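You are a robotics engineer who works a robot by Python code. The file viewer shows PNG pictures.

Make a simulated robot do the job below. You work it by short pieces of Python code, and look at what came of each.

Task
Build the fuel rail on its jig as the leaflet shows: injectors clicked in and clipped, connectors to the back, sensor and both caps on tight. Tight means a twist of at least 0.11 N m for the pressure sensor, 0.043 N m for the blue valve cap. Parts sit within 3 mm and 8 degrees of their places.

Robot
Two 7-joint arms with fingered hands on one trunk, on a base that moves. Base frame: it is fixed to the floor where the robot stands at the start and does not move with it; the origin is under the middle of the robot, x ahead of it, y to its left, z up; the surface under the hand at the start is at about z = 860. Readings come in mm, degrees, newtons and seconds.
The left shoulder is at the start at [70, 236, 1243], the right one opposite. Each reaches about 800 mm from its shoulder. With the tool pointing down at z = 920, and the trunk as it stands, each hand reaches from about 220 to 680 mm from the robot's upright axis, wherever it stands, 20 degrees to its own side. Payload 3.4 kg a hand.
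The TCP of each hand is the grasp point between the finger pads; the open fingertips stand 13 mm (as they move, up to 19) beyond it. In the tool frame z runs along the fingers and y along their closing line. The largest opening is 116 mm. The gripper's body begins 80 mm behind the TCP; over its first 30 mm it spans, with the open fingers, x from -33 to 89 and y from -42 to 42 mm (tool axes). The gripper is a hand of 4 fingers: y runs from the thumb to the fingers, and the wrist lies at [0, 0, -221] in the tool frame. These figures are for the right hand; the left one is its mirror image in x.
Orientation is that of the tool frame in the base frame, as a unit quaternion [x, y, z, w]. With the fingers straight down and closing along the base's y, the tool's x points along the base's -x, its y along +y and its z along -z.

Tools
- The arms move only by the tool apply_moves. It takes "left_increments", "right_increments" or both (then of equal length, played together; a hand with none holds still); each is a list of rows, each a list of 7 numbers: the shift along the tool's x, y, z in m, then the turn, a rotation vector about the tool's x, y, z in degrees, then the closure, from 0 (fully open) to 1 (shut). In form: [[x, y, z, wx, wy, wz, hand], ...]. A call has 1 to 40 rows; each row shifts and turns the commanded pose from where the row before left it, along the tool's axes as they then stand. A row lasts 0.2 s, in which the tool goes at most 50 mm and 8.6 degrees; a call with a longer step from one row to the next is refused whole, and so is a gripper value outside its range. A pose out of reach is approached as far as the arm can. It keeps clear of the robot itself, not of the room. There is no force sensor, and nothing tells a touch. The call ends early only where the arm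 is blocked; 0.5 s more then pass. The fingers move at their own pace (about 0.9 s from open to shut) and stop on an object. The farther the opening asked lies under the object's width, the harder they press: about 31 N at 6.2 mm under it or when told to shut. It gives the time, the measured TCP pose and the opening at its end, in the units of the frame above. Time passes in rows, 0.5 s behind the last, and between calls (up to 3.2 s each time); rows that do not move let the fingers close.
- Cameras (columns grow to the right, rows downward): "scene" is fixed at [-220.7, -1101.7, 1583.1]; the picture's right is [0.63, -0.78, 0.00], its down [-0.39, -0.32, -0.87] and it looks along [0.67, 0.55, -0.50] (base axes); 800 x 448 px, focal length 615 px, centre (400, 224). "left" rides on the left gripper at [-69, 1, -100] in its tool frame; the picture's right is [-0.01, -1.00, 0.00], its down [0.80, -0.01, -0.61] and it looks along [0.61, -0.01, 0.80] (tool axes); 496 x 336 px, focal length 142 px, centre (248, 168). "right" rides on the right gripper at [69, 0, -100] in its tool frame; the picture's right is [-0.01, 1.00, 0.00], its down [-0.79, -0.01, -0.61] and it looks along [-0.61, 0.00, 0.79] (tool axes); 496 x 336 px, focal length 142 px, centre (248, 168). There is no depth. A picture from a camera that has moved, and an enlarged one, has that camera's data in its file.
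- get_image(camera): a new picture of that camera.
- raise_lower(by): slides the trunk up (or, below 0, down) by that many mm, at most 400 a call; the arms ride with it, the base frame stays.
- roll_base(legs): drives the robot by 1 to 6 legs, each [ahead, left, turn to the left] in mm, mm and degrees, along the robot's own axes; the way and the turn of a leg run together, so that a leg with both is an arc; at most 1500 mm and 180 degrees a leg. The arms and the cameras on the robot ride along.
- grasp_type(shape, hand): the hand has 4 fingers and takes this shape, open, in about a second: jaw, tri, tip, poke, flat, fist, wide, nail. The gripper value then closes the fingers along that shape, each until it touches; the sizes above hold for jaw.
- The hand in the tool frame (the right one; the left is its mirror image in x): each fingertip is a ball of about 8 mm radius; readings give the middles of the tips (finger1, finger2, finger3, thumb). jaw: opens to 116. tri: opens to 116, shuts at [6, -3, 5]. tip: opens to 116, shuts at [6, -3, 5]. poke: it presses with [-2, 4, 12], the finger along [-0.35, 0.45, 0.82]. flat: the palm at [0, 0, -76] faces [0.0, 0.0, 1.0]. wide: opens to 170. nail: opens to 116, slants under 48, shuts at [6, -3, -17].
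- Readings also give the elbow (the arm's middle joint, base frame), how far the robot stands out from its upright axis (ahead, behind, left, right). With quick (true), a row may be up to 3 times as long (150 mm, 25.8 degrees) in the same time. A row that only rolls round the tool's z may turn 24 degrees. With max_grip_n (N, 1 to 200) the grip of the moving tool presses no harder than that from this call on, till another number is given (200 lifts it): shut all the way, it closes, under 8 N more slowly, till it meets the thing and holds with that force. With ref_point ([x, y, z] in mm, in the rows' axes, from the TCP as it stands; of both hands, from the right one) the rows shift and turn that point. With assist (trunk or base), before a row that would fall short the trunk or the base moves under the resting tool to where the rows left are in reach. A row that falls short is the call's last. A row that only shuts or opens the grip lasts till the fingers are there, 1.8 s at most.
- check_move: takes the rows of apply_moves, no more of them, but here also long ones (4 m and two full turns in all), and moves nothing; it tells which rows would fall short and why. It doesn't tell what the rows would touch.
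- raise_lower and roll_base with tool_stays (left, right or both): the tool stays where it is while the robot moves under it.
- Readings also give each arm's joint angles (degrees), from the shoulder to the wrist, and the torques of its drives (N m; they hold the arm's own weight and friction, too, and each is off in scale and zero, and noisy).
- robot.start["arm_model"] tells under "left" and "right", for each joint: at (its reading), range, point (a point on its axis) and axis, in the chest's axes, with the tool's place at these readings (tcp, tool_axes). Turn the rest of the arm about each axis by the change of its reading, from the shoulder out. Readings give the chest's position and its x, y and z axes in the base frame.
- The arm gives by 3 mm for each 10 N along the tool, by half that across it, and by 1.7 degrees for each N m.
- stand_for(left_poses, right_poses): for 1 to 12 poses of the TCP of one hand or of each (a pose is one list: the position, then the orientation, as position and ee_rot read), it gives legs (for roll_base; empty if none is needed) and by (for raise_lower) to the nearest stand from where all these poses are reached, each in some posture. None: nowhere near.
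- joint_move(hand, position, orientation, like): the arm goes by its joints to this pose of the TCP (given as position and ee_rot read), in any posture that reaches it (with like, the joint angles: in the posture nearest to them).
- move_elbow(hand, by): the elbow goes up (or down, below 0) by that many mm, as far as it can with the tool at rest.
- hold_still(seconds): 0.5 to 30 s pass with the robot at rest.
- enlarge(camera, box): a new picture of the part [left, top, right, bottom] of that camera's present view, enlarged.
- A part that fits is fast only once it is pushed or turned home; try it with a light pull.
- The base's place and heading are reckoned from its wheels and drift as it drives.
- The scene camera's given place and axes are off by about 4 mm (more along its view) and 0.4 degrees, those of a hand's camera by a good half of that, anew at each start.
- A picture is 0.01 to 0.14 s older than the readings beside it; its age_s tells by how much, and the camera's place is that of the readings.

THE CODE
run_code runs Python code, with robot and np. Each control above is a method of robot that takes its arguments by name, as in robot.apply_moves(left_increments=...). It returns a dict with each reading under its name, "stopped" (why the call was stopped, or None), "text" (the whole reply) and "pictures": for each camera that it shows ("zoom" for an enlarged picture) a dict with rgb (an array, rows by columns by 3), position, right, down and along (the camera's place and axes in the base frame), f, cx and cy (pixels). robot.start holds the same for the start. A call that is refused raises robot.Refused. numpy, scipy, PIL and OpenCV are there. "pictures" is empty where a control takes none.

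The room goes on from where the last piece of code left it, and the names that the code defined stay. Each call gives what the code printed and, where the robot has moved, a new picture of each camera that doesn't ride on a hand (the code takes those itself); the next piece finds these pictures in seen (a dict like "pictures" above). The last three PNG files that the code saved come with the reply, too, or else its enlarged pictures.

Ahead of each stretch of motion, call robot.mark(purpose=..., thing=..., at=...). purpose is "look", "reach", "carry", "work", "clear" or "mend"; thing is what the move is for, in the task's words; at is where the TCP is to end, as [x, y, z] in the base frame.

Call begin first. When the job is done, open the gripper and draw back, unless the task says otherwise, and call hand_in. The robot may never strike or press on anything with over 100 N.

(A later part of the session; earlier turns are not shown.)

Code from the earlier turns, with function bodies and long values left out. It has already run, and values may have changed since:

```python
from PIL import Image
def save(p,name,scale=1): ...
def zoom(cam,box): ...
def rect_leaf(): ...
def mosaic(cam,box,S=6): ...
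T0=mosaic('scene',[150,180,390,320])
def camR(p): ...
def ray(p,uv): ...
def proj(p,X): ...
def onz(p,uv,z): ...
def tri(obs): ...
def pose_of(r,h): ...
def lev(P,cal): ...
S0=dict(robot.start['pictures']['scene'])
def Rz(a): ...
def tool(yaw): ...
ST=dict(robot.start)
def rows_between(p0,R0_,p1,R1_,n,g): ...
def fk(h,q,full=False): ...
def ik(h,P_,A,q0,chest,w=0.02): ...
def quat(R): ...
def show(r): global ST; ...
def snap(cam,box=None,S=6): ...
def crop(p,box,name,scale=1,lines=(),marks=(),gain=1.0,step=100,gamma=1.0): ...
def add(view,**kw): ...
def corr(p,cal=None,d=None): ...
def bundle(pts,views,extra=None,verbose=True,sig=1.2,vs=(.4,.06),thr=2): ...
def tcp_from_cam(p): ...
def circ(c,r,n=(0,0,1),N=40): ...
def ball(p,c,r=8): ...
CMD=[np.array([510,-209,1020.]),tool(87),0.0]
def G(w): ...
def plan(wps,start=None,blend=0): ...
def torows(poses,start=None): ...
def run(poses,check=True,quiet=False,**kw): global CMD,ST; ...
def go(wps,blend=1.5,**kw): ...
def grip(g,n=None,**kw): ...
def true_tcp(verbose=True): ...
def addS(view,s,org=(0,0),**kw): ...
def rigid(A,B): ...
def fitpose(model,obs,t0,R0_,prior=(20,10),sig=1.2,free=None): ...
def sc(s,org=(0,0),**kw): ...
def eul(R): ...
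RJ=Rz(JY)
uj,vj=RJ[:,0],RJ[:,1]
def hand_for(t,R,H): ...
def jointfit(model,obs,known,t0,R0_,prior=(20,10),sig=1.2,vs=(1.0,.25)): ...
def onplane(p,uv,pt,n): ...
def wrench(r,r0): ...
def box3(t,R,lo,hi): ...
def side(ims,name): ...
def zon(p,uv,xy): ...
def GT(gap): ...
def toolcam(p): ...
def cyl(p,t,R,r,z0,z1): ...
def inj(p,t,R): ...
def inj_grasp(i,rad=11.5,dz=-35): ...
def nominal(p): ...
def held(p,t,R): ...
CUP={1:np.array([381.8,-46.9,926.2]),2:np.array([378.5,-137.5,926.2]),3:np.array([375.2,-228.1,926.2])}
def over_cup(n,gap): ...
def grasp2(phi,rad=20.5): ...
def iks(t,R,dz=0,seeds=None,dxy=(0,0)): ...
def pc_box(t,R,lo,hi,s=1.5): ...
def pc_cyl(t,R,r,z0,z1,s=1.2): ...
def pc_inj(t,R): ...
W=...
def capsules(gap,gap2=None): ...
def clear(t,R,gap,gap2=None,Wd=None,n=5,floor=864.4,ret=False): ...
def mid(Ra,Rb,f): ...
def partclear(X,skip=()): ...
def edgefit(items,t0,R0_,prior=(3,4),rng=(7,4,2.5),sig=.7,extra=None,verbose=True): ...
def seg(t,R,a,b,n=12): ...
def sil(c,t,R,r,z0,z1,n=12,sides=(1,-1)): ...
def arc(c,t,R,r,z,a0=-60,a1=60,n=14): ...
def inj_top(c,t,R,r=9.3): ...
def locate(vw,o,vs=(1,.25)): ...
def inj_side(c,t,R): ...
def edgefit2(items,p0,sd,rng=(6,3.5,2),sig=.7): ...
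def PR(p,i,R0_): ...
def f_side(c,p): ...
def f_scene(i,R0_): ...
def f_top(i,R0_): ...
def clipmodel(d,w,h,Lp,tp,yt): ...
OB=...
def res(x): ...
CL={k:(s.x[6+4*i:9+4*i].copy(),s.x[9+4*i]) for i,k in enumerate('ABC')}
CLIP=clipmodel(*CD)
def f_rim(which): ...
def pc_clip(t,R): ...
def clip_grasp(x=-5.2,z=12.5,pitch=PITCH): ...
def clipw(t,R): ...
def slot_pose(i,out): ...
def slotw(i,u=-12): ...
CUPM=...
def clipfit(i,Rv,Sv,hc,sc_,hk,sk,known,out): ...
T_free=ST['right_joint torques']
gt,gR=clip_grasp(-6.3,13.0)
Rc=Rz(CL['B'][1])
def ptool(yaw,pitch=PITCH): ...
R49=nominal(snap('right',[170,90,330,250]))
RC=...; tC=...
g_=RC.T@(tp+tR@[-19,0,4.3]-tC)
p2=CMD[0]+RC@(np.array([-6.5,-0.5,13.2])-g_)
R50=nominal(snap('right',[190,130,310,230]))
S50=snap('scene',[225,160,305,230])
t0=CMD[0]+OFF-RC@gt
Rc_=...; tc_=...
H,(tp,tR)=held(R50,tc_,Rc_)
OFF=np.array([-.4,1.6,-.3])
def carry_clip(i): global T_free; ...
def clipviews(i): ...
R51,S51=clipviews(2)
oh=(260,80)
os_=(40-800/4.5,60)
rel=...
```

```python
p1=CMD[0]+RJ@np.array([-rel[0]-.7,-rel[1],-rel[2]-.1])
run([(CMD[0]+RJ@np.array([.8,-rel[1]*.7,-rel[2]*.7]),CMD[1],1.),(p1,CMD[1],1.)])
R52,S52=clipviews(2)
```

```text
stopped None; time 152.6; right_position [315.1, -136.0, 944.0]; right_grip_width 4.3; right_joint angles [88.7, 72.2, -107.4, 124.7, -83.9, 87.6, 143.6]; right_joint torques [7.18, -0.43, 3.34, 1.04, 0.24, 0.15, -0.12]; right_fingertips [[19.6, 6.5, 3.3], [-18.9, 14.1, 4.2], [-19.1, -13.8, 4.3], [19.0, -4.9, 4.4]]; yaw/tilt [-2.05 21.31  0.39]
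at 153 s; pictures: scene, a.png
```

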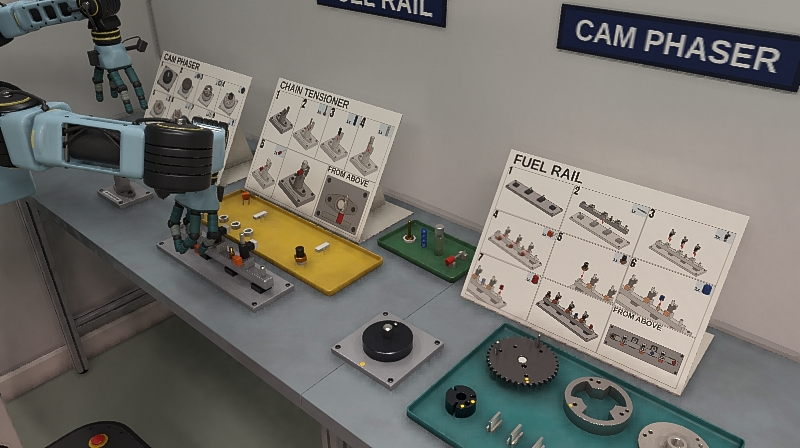

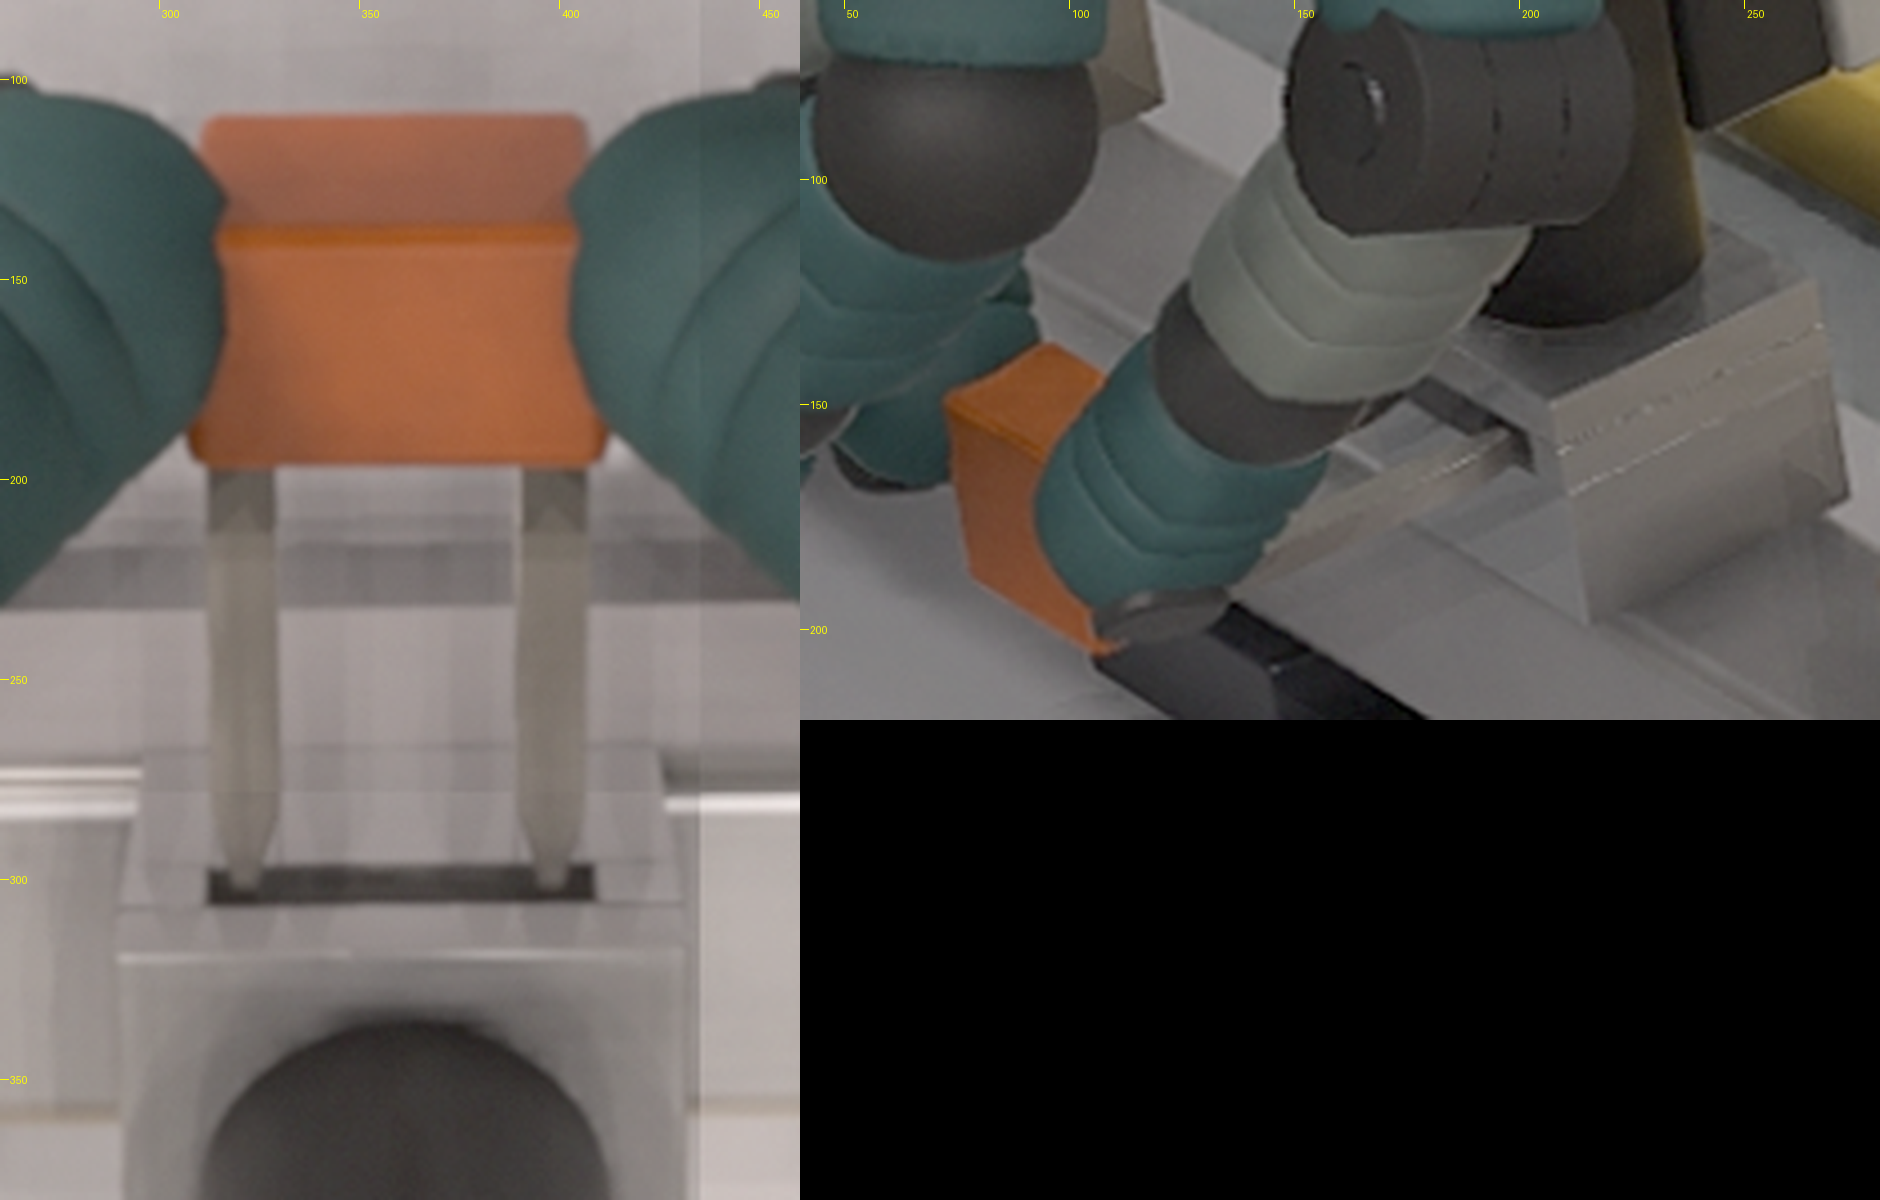

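```python
robot.mark(purpose='work',thing='second clip',at=list(p1+27.3*uj))
run([(p1+uj*a,CMD[1],1.) for a in(1.5,3.5,6,9,13,17,21,24,26,27.3)],quiet=True); T_free=ST['right_joint torques']
Ra=nominal(snap('right',[220,150,300,230]))
run([(p1+uj*a+[0,0,-.4],CMD[1],1.) for a in(29.5,32,34)],max_grip_n=18); print(wrench(ST,T_free))
Rb_=nominal(snap('right',[220,150,300,230]))
run([(p1+uj*a,CMD[1],1.) for a in(31,28,25.3)]); print(wrench(ST,T_free))
Rc2=nominal(snap('right',[220,150,300,230]))
side([crop(R_,[80,60,280,340],None,3,gamma=.6,step=50) for R_ in(Ra,Rb_,Rc2)],'a.png')
```

```text
stopped None; time 156.3; right_position [345.3, -137.9, 944.6]; right_grip_width 5.1; right_joint angles [88.2, 67.2, -106.0, 116.7, -81.8, 88.5, 140.4]; right_joint torques [10.74, -0.58, 5.7, -2.15, -2.01, -1.46, -0.11]; right_fingertips [[18.8, 4.5, 3.4], [-18.9, 14.1, 4.2], [-19.2, -12.4, 3.7], [19.7, -5.3, 2.7]]; yaw/tilt [-2.06 21.78  0.4 ]
[11.31 -0.58 -2.99 -0.05 -0.04  0.03]
stopped None; time 157.5; right_position [342.2, -138.2, 945.0]; right_grip_width 5.1; right_joint angles [88.3, 68.5, -105.9, 118.7, -82.5, 88.3, 141.2]; right_joint torques [7.94, 0.67, 3.42, 1.29, 0.34, 0.36, -0.06]; right_fingertips [[18.8, 4.5, 3.4], [-18.9, 14.1, 4.2], [-19.2, -12.4, 3.7], [19.7, -5.3, 2.7]]; yaw/tilt [-2.05 21.31  0.39]
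[-2.21 -1.03  1.74  0.21 -0.23 -0.13]
at 157 s; pictures: scene, a.png
```

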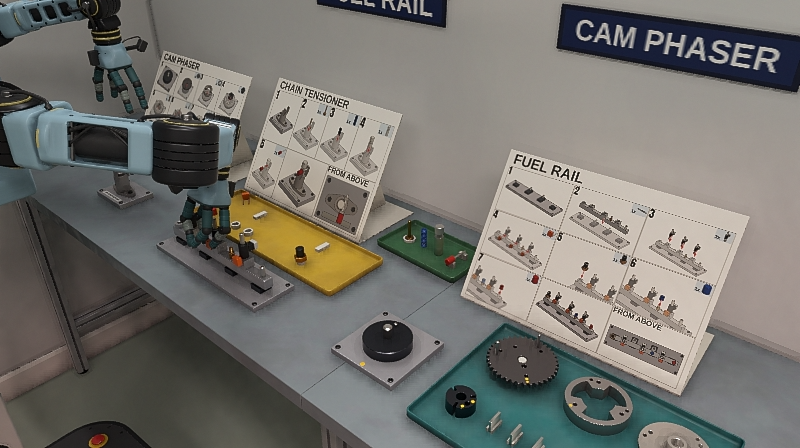

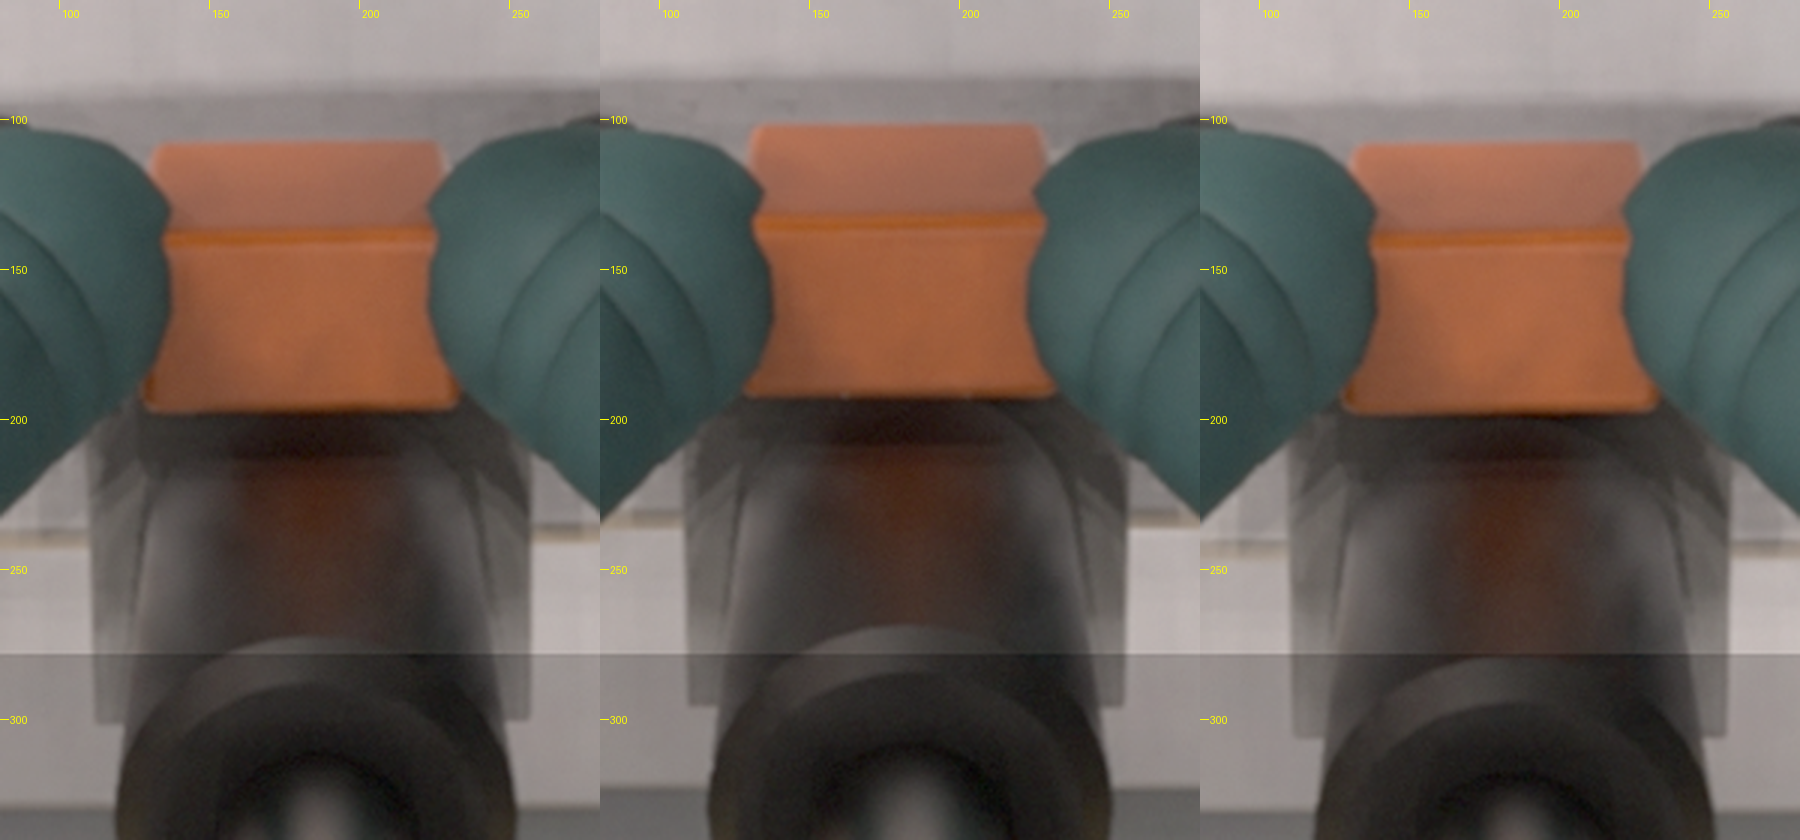

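```python
import inspect
print(CMD[0], eul(CMD[1]) if 'eul' in globals() else CMD[1], CMD[2])
print(p1, uj, p1+uj*25.3, p1+uj*28)
```

```text
[ 341.31 -138.3   943.37] [-177.7  -21.5 -179.5] 1.0
[ 316.02 -137.37  943.37] [ 1.   -0.04 -0.  ] [ 341.31 -138.3   943.37] [ 344.   -138.4   943.37]
at 157 s; pictures: none, as the robot has not moved
```

```python
Rv,Sv=clipviews(2)
S=robot.get_image(camera='scene')['pictures']['scene']; Image.fromarray(S['rgb']).resize((1600,896),Image.LANCZOS).save('b.png')
Rr=robot.get_image(camera='right')['pictures']['right']; Image.fromarray(Rr['rgb']).resize((1488,1008),Image.LANCZOS).save('c.png')
print(ST['text'])
```

```text
time: 157.5
left_position: [454.0, 286.4, 1117.0]
left_ee_rot: [-0.002, 1.0, 0.0, -0.001]
left_grip_width: 115.8
left_shape: jaw
left_fingertips: [[-19.2, 66.5, 5.9], [19.5, 66.0, 6.1], [19.0, -65.7, 5.1], [-19.2, -65.7, 4.4]]
left_joint angles: [96.8, 46.0, -81.2, 109.4, -80.9, 101.2, -25.3]
left_joint torques: [9.59, 1.99, 6.97, -0.3, -0.01, -0.11, -0.12]
left_elbow: [298.8, 544.0, 1272.1]
right_position: [342.2, -138.2, 945.0]
right_ee_rot: [0.017, 0.983, 0.0, -0.185]
right_grip_width: 5.1
right_shape: jaw
right_fingertips: [[18.8, 4.5, 3.4], [-18.9, 14.1, 4.2], [-19.2, -12.4, 3.7], [19.7, -5.3, 2.7]]
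right_joint angles: [88.3, 68.5, -105.9, 118.7, -82.5, 88.3, 141.2]
right_joint torques: [7.94, 0.67, 3.42, 1.29, 0.34, 0.36, -0.06]
right_elbow: [216.9, -353.8, 1232.9]
right joints allow a turn about the tool's z of: [30.0, -310.0]
trunk travel left (down, up): [-752.0, 188.0]
robot x, y, heading: [18.9, 127.3, 0.2]
stands out: [530.0, 263.0, 478.0, 550.0]
chest position: [23.1, 127.3, 1244.5]
chest axes: [[1.0, 0.0031, -0.0027], [-0.0031, 1.0, 0.0004], [0.0027, -0.0004, 1.0]]
at 157 s; pictures: a.png, b.png, c.png
```

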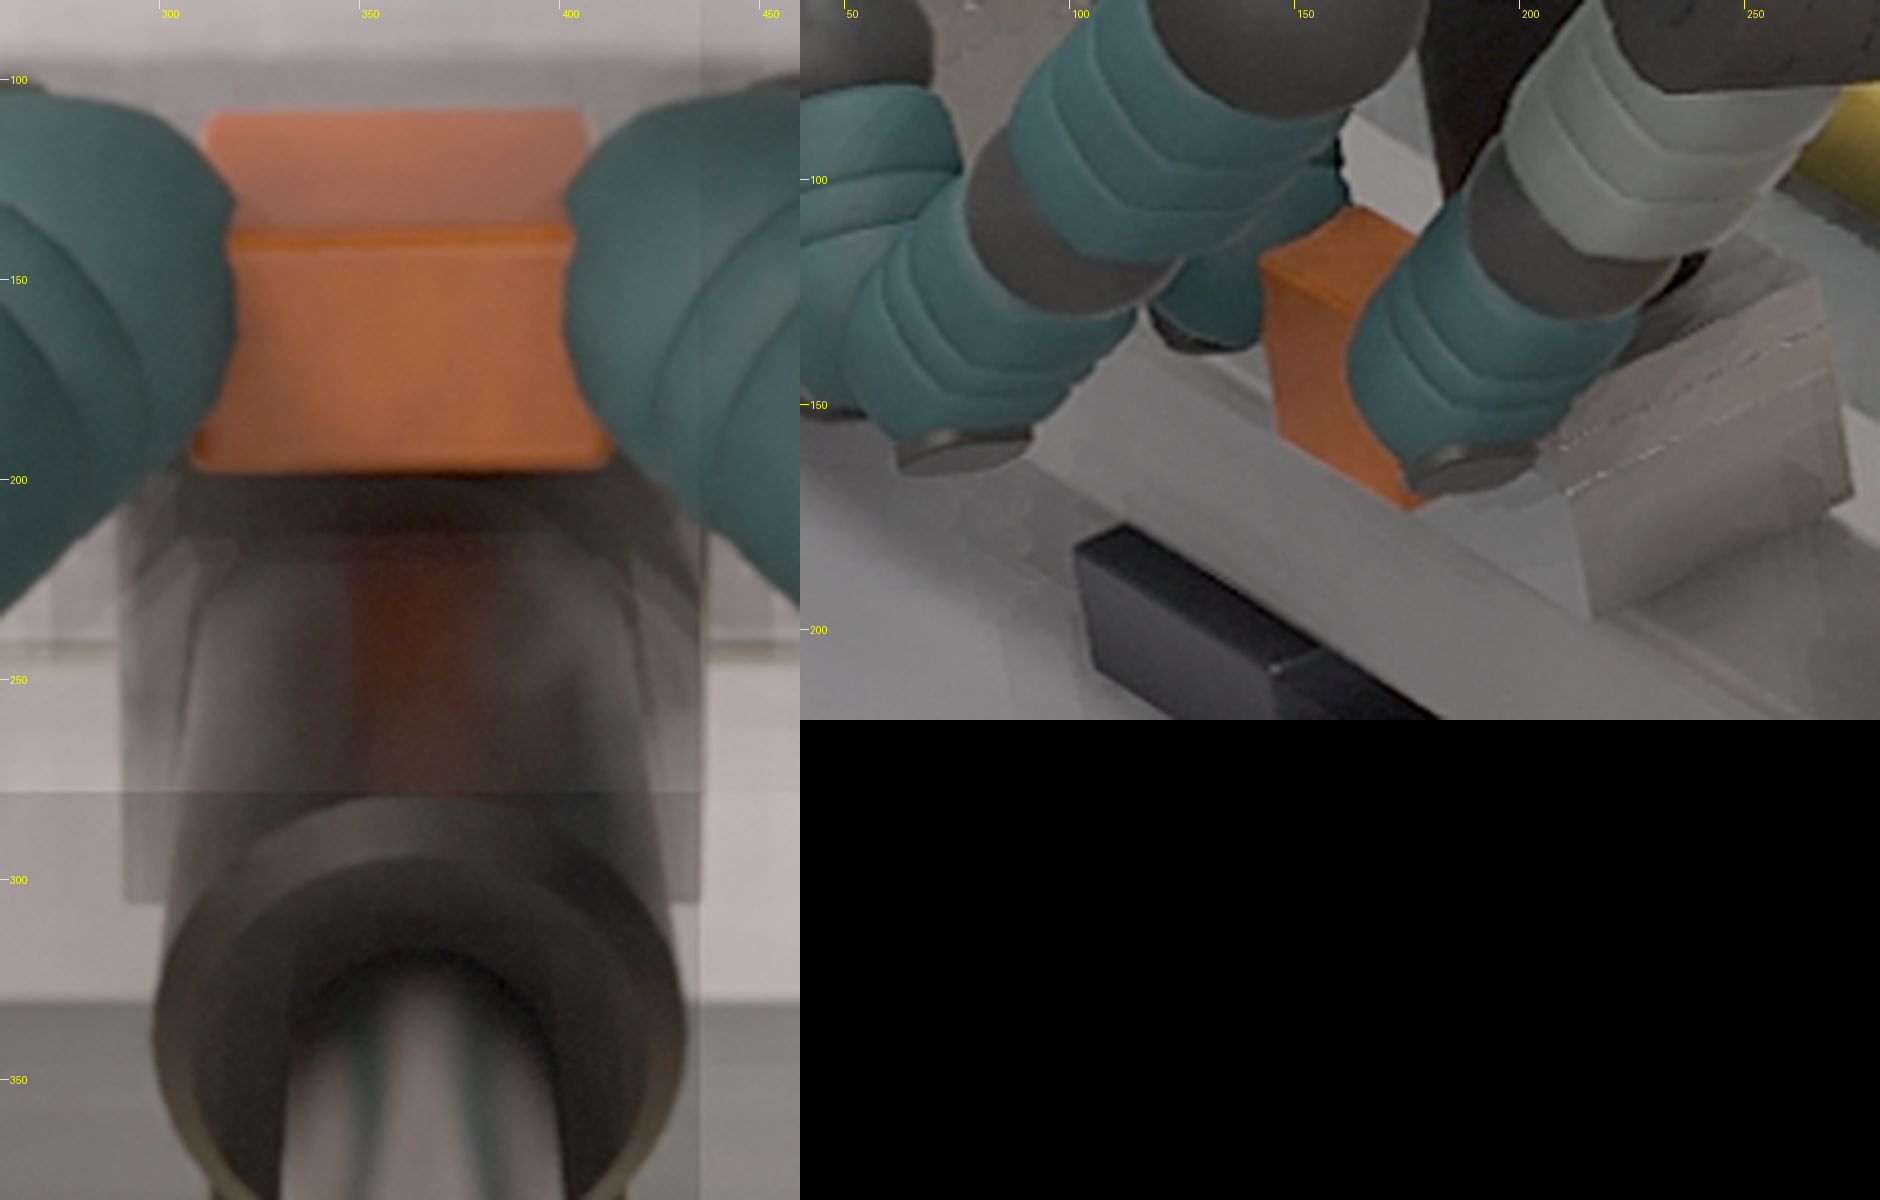

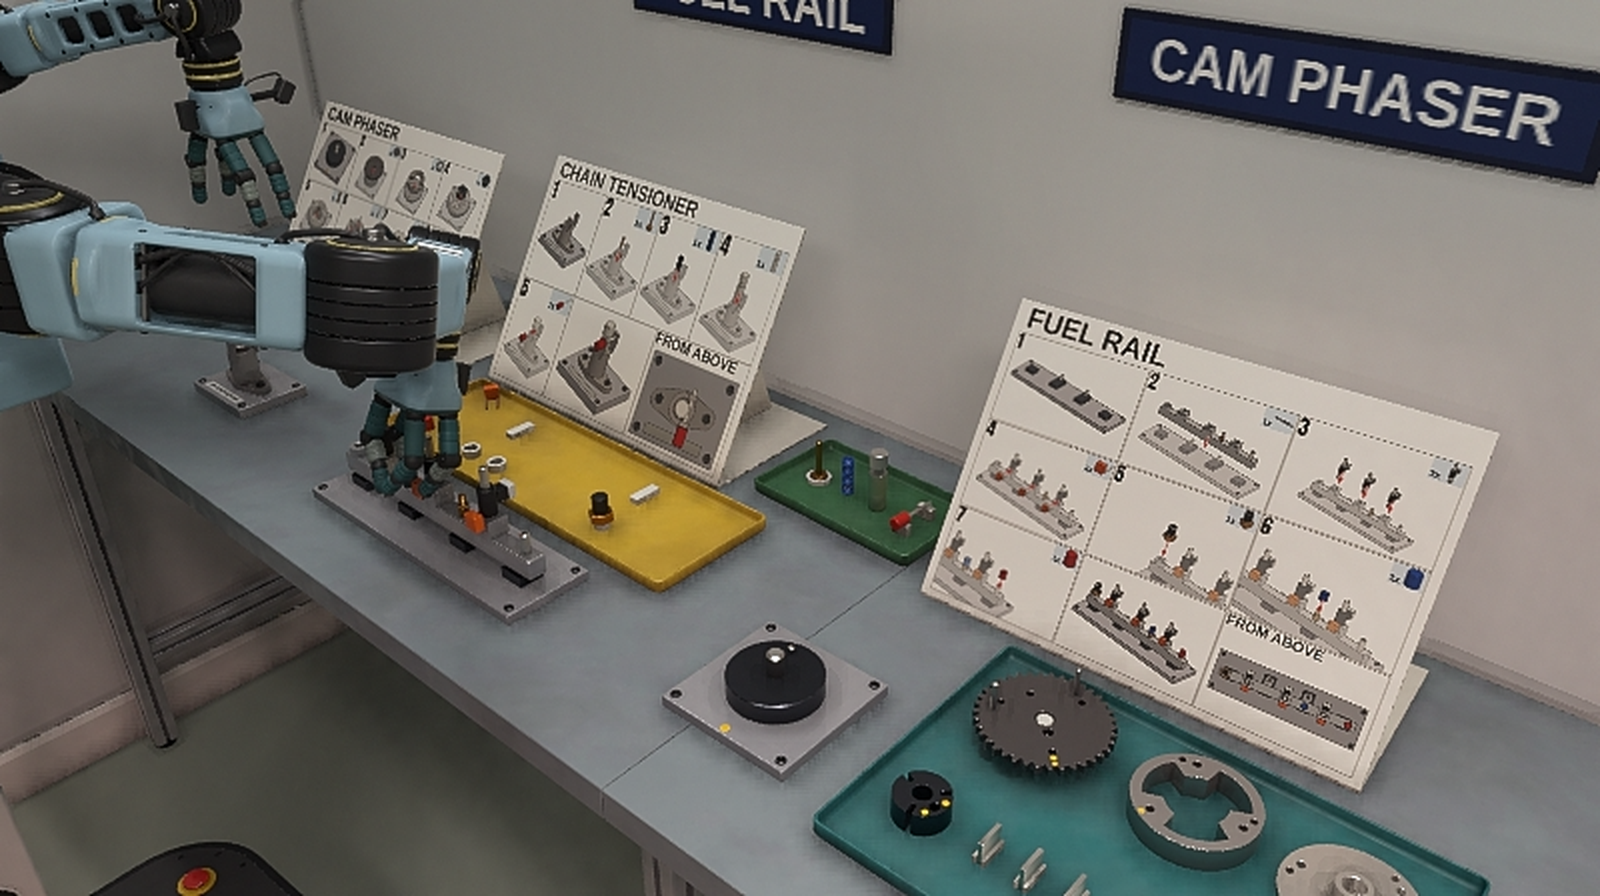

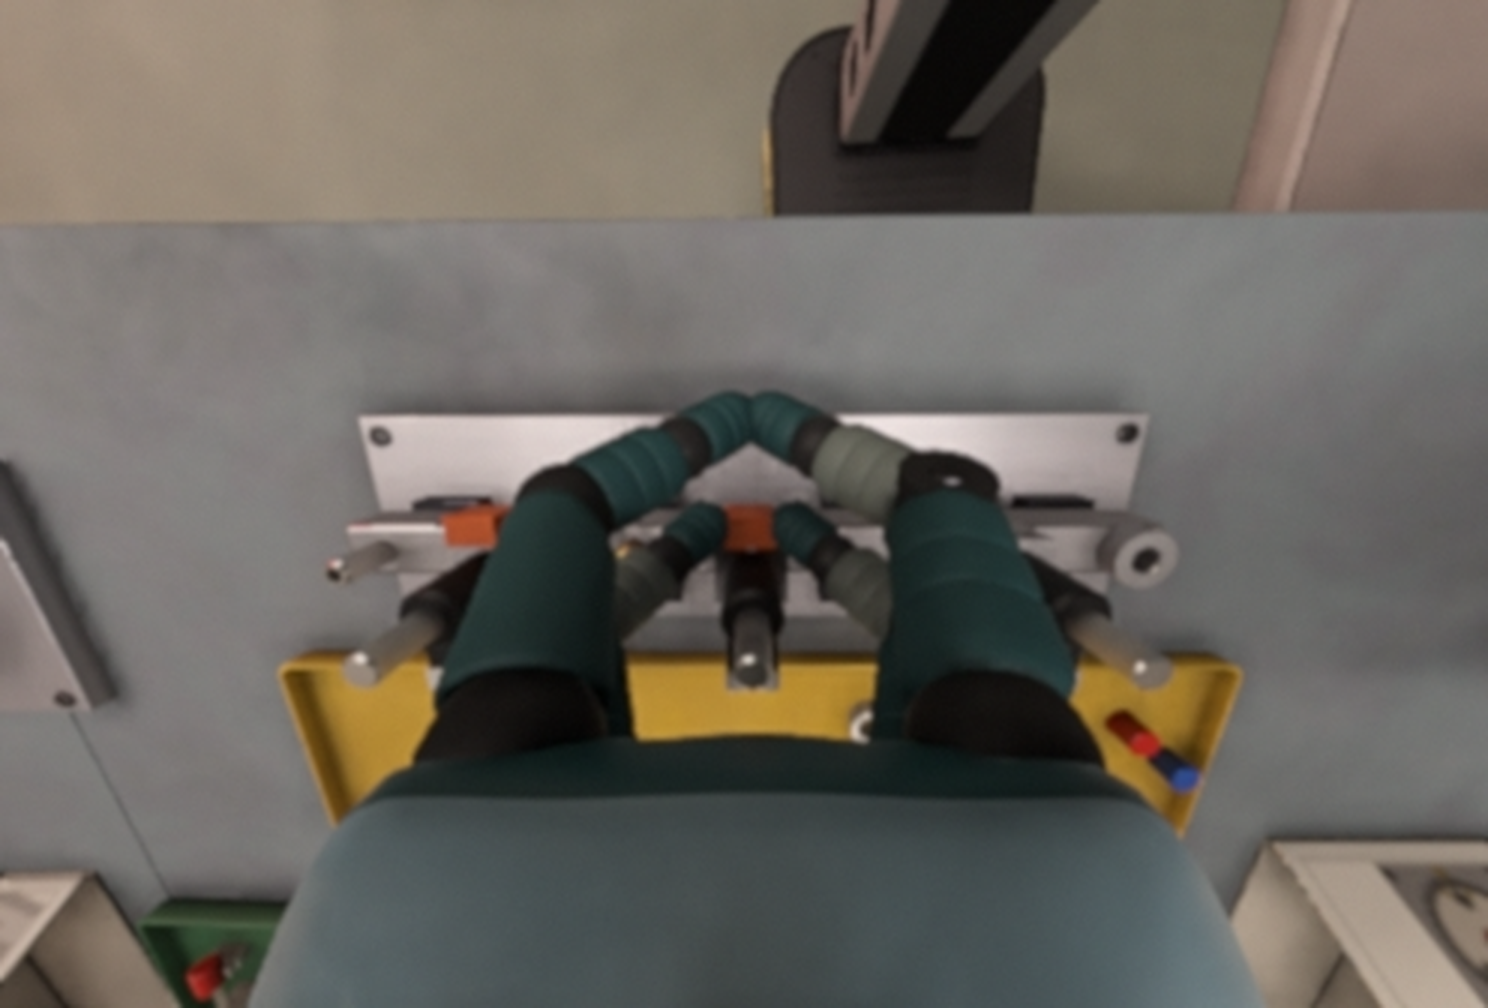

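```python
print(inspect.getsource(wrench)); 
for k in range(3):
    r=robot.get_image(camera='scene'); 
print(wrench(ST,T_free))
c=proj(corr(S0),CUP[3]); b=[int(c[0])-25,int(c[1])-25,int(c[0])+25,int(c[1])+20]; S3=snap('scene',b); print(S3['rgb'].shape)
crop(S3,[0,0,300,270],'a.png',4,gamma=.7,step=50)
Lf=snap('scene',[470,200,630,350]); crop(Lf,[0,0,960,900],'b.png',1.6,step=0)
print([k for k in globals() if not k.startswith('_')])
```

```text
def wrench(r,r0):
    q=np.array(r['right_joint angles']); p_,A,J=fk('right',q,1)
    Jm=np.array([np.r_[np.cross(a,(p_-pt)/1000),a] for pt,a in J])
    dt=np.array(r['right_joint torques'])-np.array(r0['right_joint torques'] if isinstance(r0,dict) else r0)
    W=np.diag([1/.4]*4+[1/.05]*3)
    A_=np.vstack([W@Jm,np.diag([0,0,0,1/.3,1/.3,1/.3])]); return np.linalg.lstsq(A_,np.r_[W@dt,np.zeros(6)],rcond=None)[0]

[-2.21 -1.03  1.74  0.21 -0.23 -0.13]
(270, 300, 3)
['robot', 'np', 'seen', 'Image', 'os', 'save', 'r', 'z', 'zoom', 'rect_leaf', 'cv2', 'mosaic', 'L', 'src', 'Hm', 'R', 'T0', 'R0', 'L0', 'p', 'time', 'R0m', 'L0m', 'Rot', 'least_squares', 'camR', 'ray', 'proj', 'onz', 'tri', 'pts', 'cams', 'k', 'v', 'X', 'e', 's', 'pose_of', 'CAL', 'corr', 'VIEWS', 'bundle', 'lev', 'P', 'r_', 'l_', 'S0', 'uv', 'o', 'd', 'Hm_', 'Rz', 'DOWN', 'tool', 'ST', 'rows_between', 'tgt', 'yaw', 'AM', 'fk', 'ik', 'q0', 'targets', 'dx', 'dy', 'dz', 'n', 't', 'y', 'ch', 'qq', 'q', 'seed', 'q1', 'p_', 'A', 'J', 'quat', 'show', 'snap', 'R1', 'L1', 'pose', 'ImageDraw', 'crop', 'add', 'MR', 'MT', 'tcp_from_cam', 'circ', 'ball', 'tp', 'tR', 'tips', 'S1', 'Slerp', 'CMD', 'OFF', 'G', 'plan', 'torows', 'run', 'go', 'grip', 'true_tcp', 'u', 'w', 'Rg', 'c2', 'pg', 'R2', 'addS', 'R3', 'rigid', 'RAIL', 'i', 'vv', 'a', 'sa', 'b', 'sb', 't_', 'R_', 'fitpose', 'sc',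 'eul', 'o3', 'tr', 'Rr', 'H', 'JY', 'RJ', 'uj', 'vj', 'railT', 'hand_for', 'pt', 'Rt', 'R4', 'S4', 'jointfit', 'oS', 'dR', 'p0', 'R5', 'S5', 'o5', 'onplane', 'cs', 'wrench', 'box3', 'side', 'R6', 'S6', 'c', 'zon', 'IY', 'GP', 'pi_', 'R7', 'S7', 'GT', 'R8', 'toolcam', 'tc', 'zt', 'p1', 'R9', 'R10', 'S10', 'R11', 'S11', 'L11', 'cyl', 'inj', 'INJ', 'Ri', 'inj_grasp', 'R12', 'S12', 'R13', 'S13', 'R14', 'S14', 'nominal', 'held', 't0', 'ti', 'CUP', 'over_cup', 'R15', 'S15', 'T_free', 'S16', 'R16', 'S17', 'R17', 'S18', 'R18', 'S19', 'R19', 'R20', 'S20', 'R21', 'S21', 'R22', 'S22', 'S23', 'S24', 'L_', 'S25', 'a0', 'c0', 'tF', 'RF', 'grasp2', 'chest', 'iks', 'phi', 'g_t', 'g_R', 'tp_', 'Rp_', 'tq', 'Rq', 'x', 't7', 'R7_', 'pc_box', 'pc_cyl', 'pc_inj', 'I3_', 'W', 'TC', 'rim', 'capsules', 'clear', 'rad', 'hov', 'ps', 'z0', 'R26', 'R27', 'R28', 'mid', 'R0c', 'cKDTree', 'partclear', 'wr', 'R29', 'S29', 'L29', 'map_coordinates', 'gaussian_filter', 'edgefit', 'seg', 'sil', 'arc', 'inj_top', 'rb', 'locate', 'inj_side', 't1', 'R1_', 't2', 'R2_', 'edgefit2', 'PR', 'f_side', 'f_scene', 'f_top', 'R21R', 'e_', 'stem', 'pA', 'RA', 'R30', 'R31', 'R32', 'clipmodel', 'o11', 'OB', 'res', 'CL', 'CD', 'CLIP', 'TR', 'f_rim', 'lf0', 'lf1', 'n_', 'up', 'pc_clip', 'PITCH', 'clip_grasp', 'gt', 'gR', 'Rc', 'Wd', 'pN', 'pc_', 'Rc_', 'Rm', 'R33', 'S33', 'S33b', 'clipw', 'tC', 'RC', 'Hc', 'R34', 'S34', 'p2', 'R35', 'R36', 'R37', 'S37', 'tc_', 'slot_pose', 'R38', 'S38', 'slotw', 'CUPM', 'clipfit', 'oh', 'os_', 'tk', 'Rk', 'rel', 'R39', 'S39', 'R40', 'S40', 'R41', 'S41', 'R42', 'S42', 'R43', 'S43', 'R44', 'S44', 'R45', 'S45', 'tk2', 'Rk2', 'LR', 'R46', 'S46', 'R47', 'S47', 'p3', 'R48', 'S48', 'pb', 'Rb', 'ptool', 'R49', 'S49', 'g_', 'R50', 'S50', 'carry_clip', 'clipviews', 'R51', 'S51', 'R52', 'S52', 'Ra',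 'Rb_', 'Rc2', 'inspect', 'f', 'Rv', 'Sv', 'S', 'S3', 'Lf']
at 157 s; pictures: a.png, b.png
```

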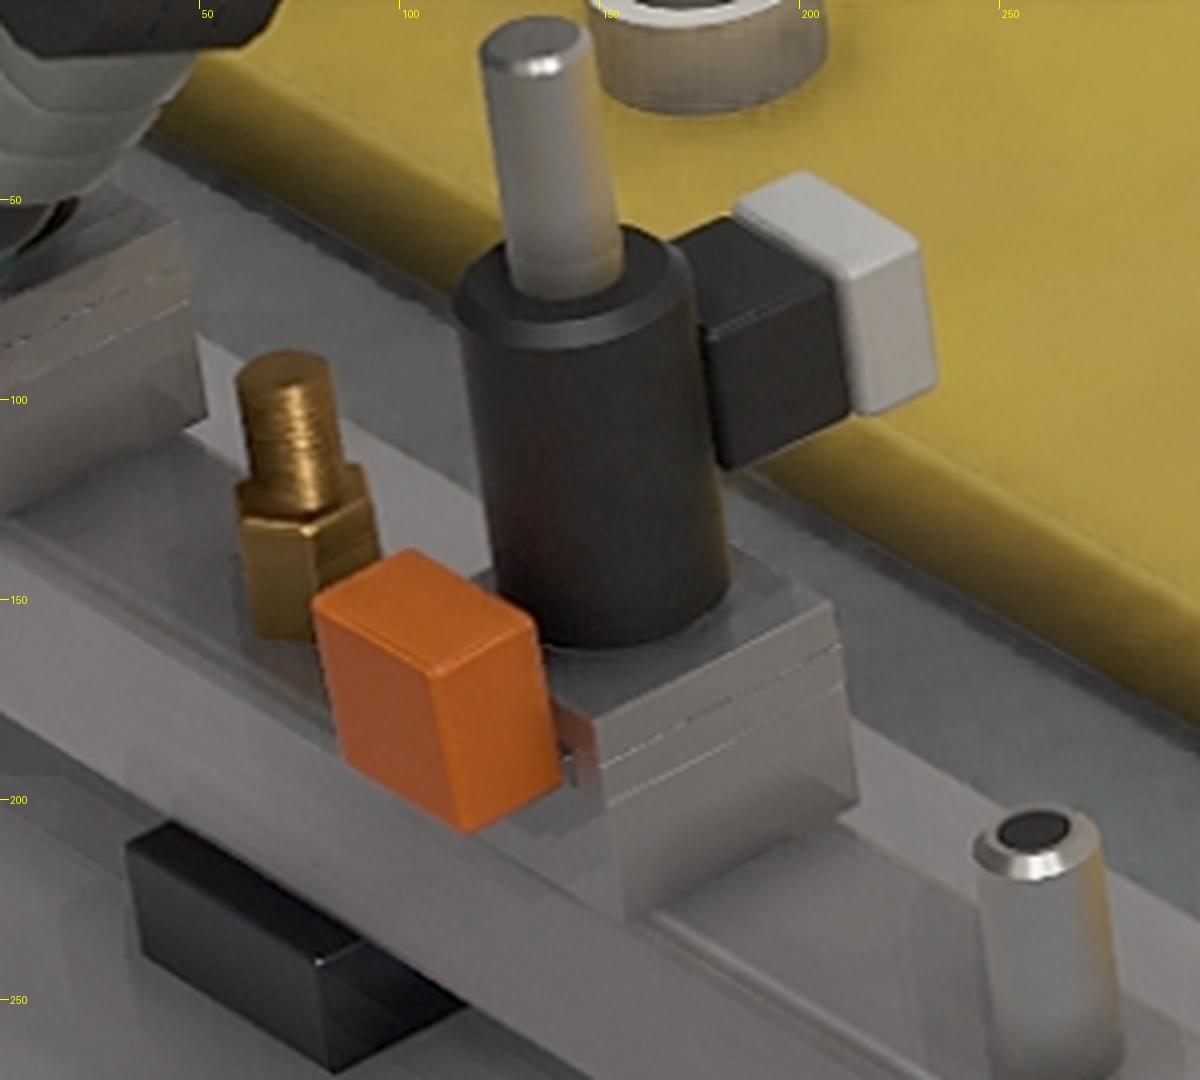

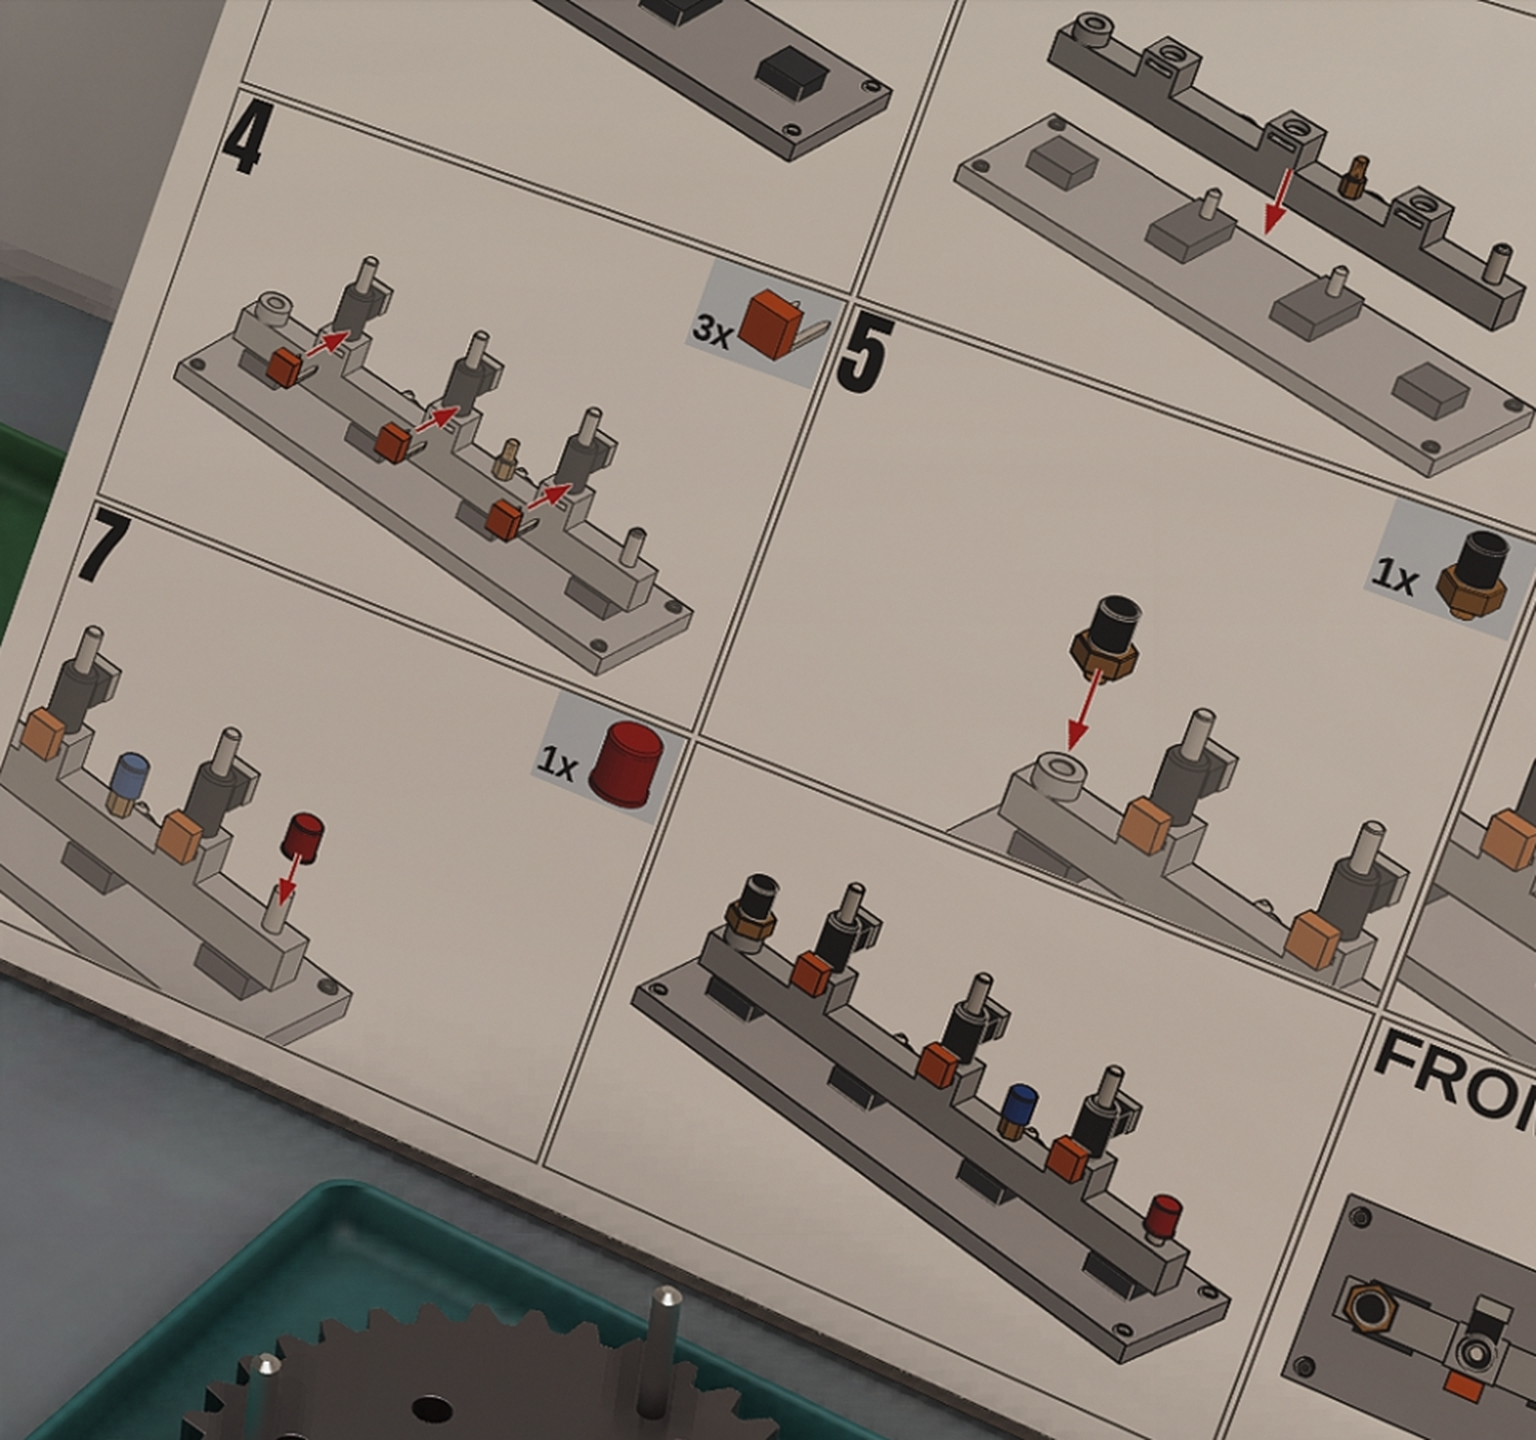

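```python
print(CLIP); print(CUPM); print(H)
for nm,V in [('before',Ra),('pressed',Rb_),('pulled',Rc2),('now',Rv)]:
    print(nm,V['box'],V['rgb'].shape,corr(V)['position'])
def wire_cup(c):
    q=[c+RJ@[a,b,0] for a,b in [(-12,-12),(12,-12),(12,12),(-12,12),(-12,-12)]]; return q
ims=[]
for V in [Rb_,Rv]:
    ims.append(crop(V,[270,90,450,330],None,5,gamma=.55,step=10))
side(ims,'a.png')
```

```text
{'fL': (0, np.float64(8.311992676367069), np.float64(16.60743933655197)), 'fR': (0, np.float64(-8.311992676367069), np.float64(16.60743933655197)), 'bL': (np.float64(-9.664167922938242), np.float64(8.311992676367069), np.float64(16.60743933655197)), 'bR': (np.float64(-9.664167922938242), np.float64(-8.311992676367069), np.float64(16.60743933655197)), 'tL': (np.float64(26.622796719263512), np.float64(7.060770510820864), np.float64(2.7897883911607786)), 'tR': (np.float64(26.622796719263512), np.float64(-7.060770510820864), np.float64(2.7897883911607786)), 'rL': (0, np.float64(8.311992676367069), np.float64(2.7897883911607786)), 'rR': (0, np.float64(-8.311992676367069), np.float64(2.7897883911607786)), 'bbL': (-9.66, 8.3, 0), 'bbR': (-9.66, -8.3, 0), 'tRb': (26.6, -7.06, 0), 'tLb': (26.6, 7.06, 0)}
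{'mm': (-12, -13, 0), 'mp': (-12, 13, 0), 'pm': (12, -13, 0), 'pp': (12, 13, 0), 'sTR': (-12, -9.05, -4.1), 'sTL': (-12, 9.05, -4.1), 'sBR': (-12, -9.05, -8.1), 'sBL': (-12, 9.05, -8.1)}
(array([-29.97,   0.2 ,  12.99]), array([[-0.93,  0.  ,  0.37],
       [ 0.  ,  1.  , -0.01],
       [-0.37, -0.01, -0.93]]))
before [220, 150, 300, 230] (480, 480, 3) [ 315.41 -137.03 1061.8 ]
pressed [220, 150, 300, 230] (480, 480, 3) [ 320.87 -136.51 1062.21]
pulled [220, 150, 300, 230] (480, 480, 3) [ 313.99 -136.44 1062.71]
now [190, 150, 340, 250] (600, 900, 3) [ 313.99 -136.44 1062.71]
at 157 s; pictures: a.png
```

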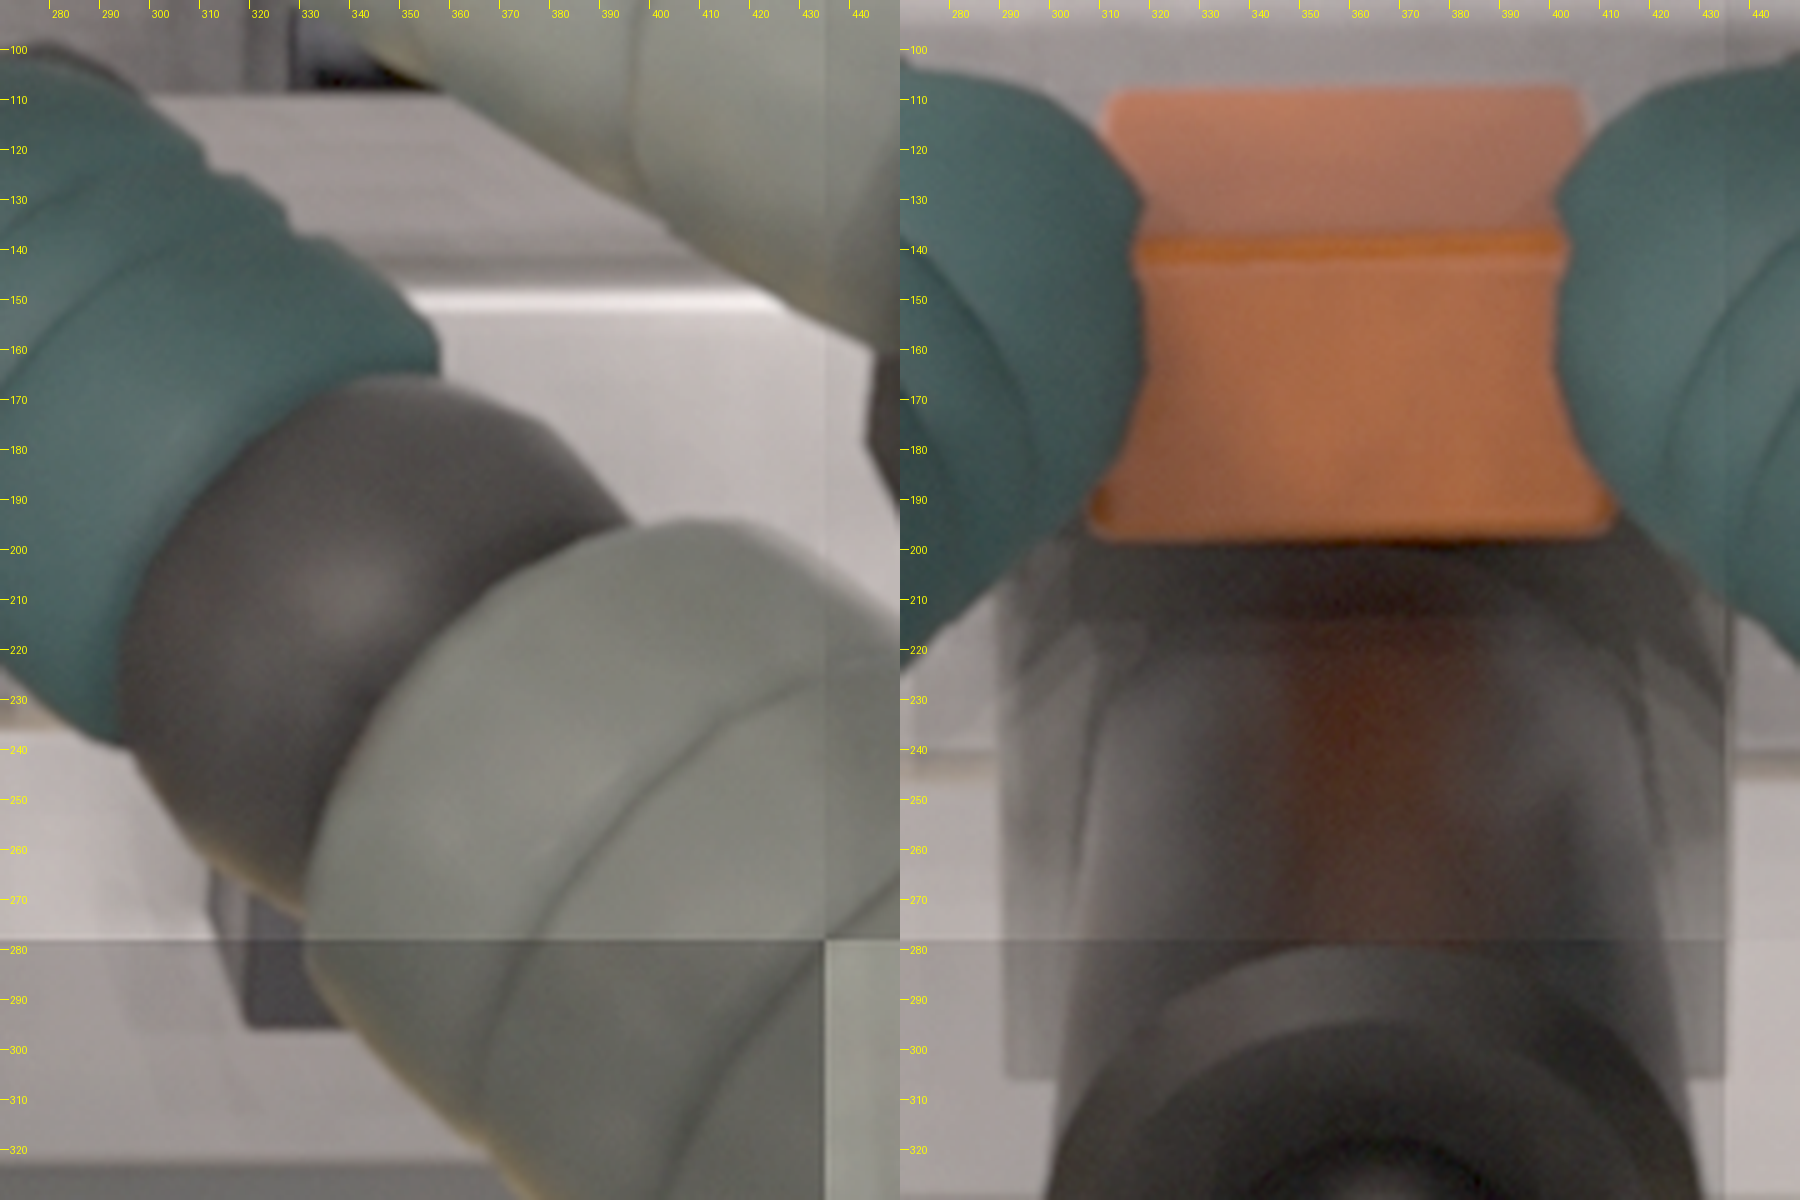

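```python
ims=[crop(V,[90,90,270,330],None,3.4,gamma=.55,step=10) for V in [Ra,Rb_,Rc2]]
side(ims,'a.png')
c=corr(Rv)
zt=926.2; zh=926.2-7.5+16.6
for nm,uv,z in [('cupL',(291,306),zt),('cupR',(435,305.5),zt),('headback',(360,198.3),zh),('headfront',(360,139),zh),('headfrontbottom',(360,107.7),zh-16.6)]:
    print(nm,RJ.T@(onz(Rv,uv,z)-CUP[2]) if 0 else RJ.T@(onz(c,uv,z)-CUP[2]))
```

```text
cupL [ 11.75 -13.1    0.  ]
cupR [11.68 12.63  0.  ]
headback [-12.61  -0.76   9.1 ]
headfront [-22.63  -0.73   9.1 ]
headfrontbottom [-22.97  -0.65  -7.5 ]
at 157 s; pictures: a.png
```

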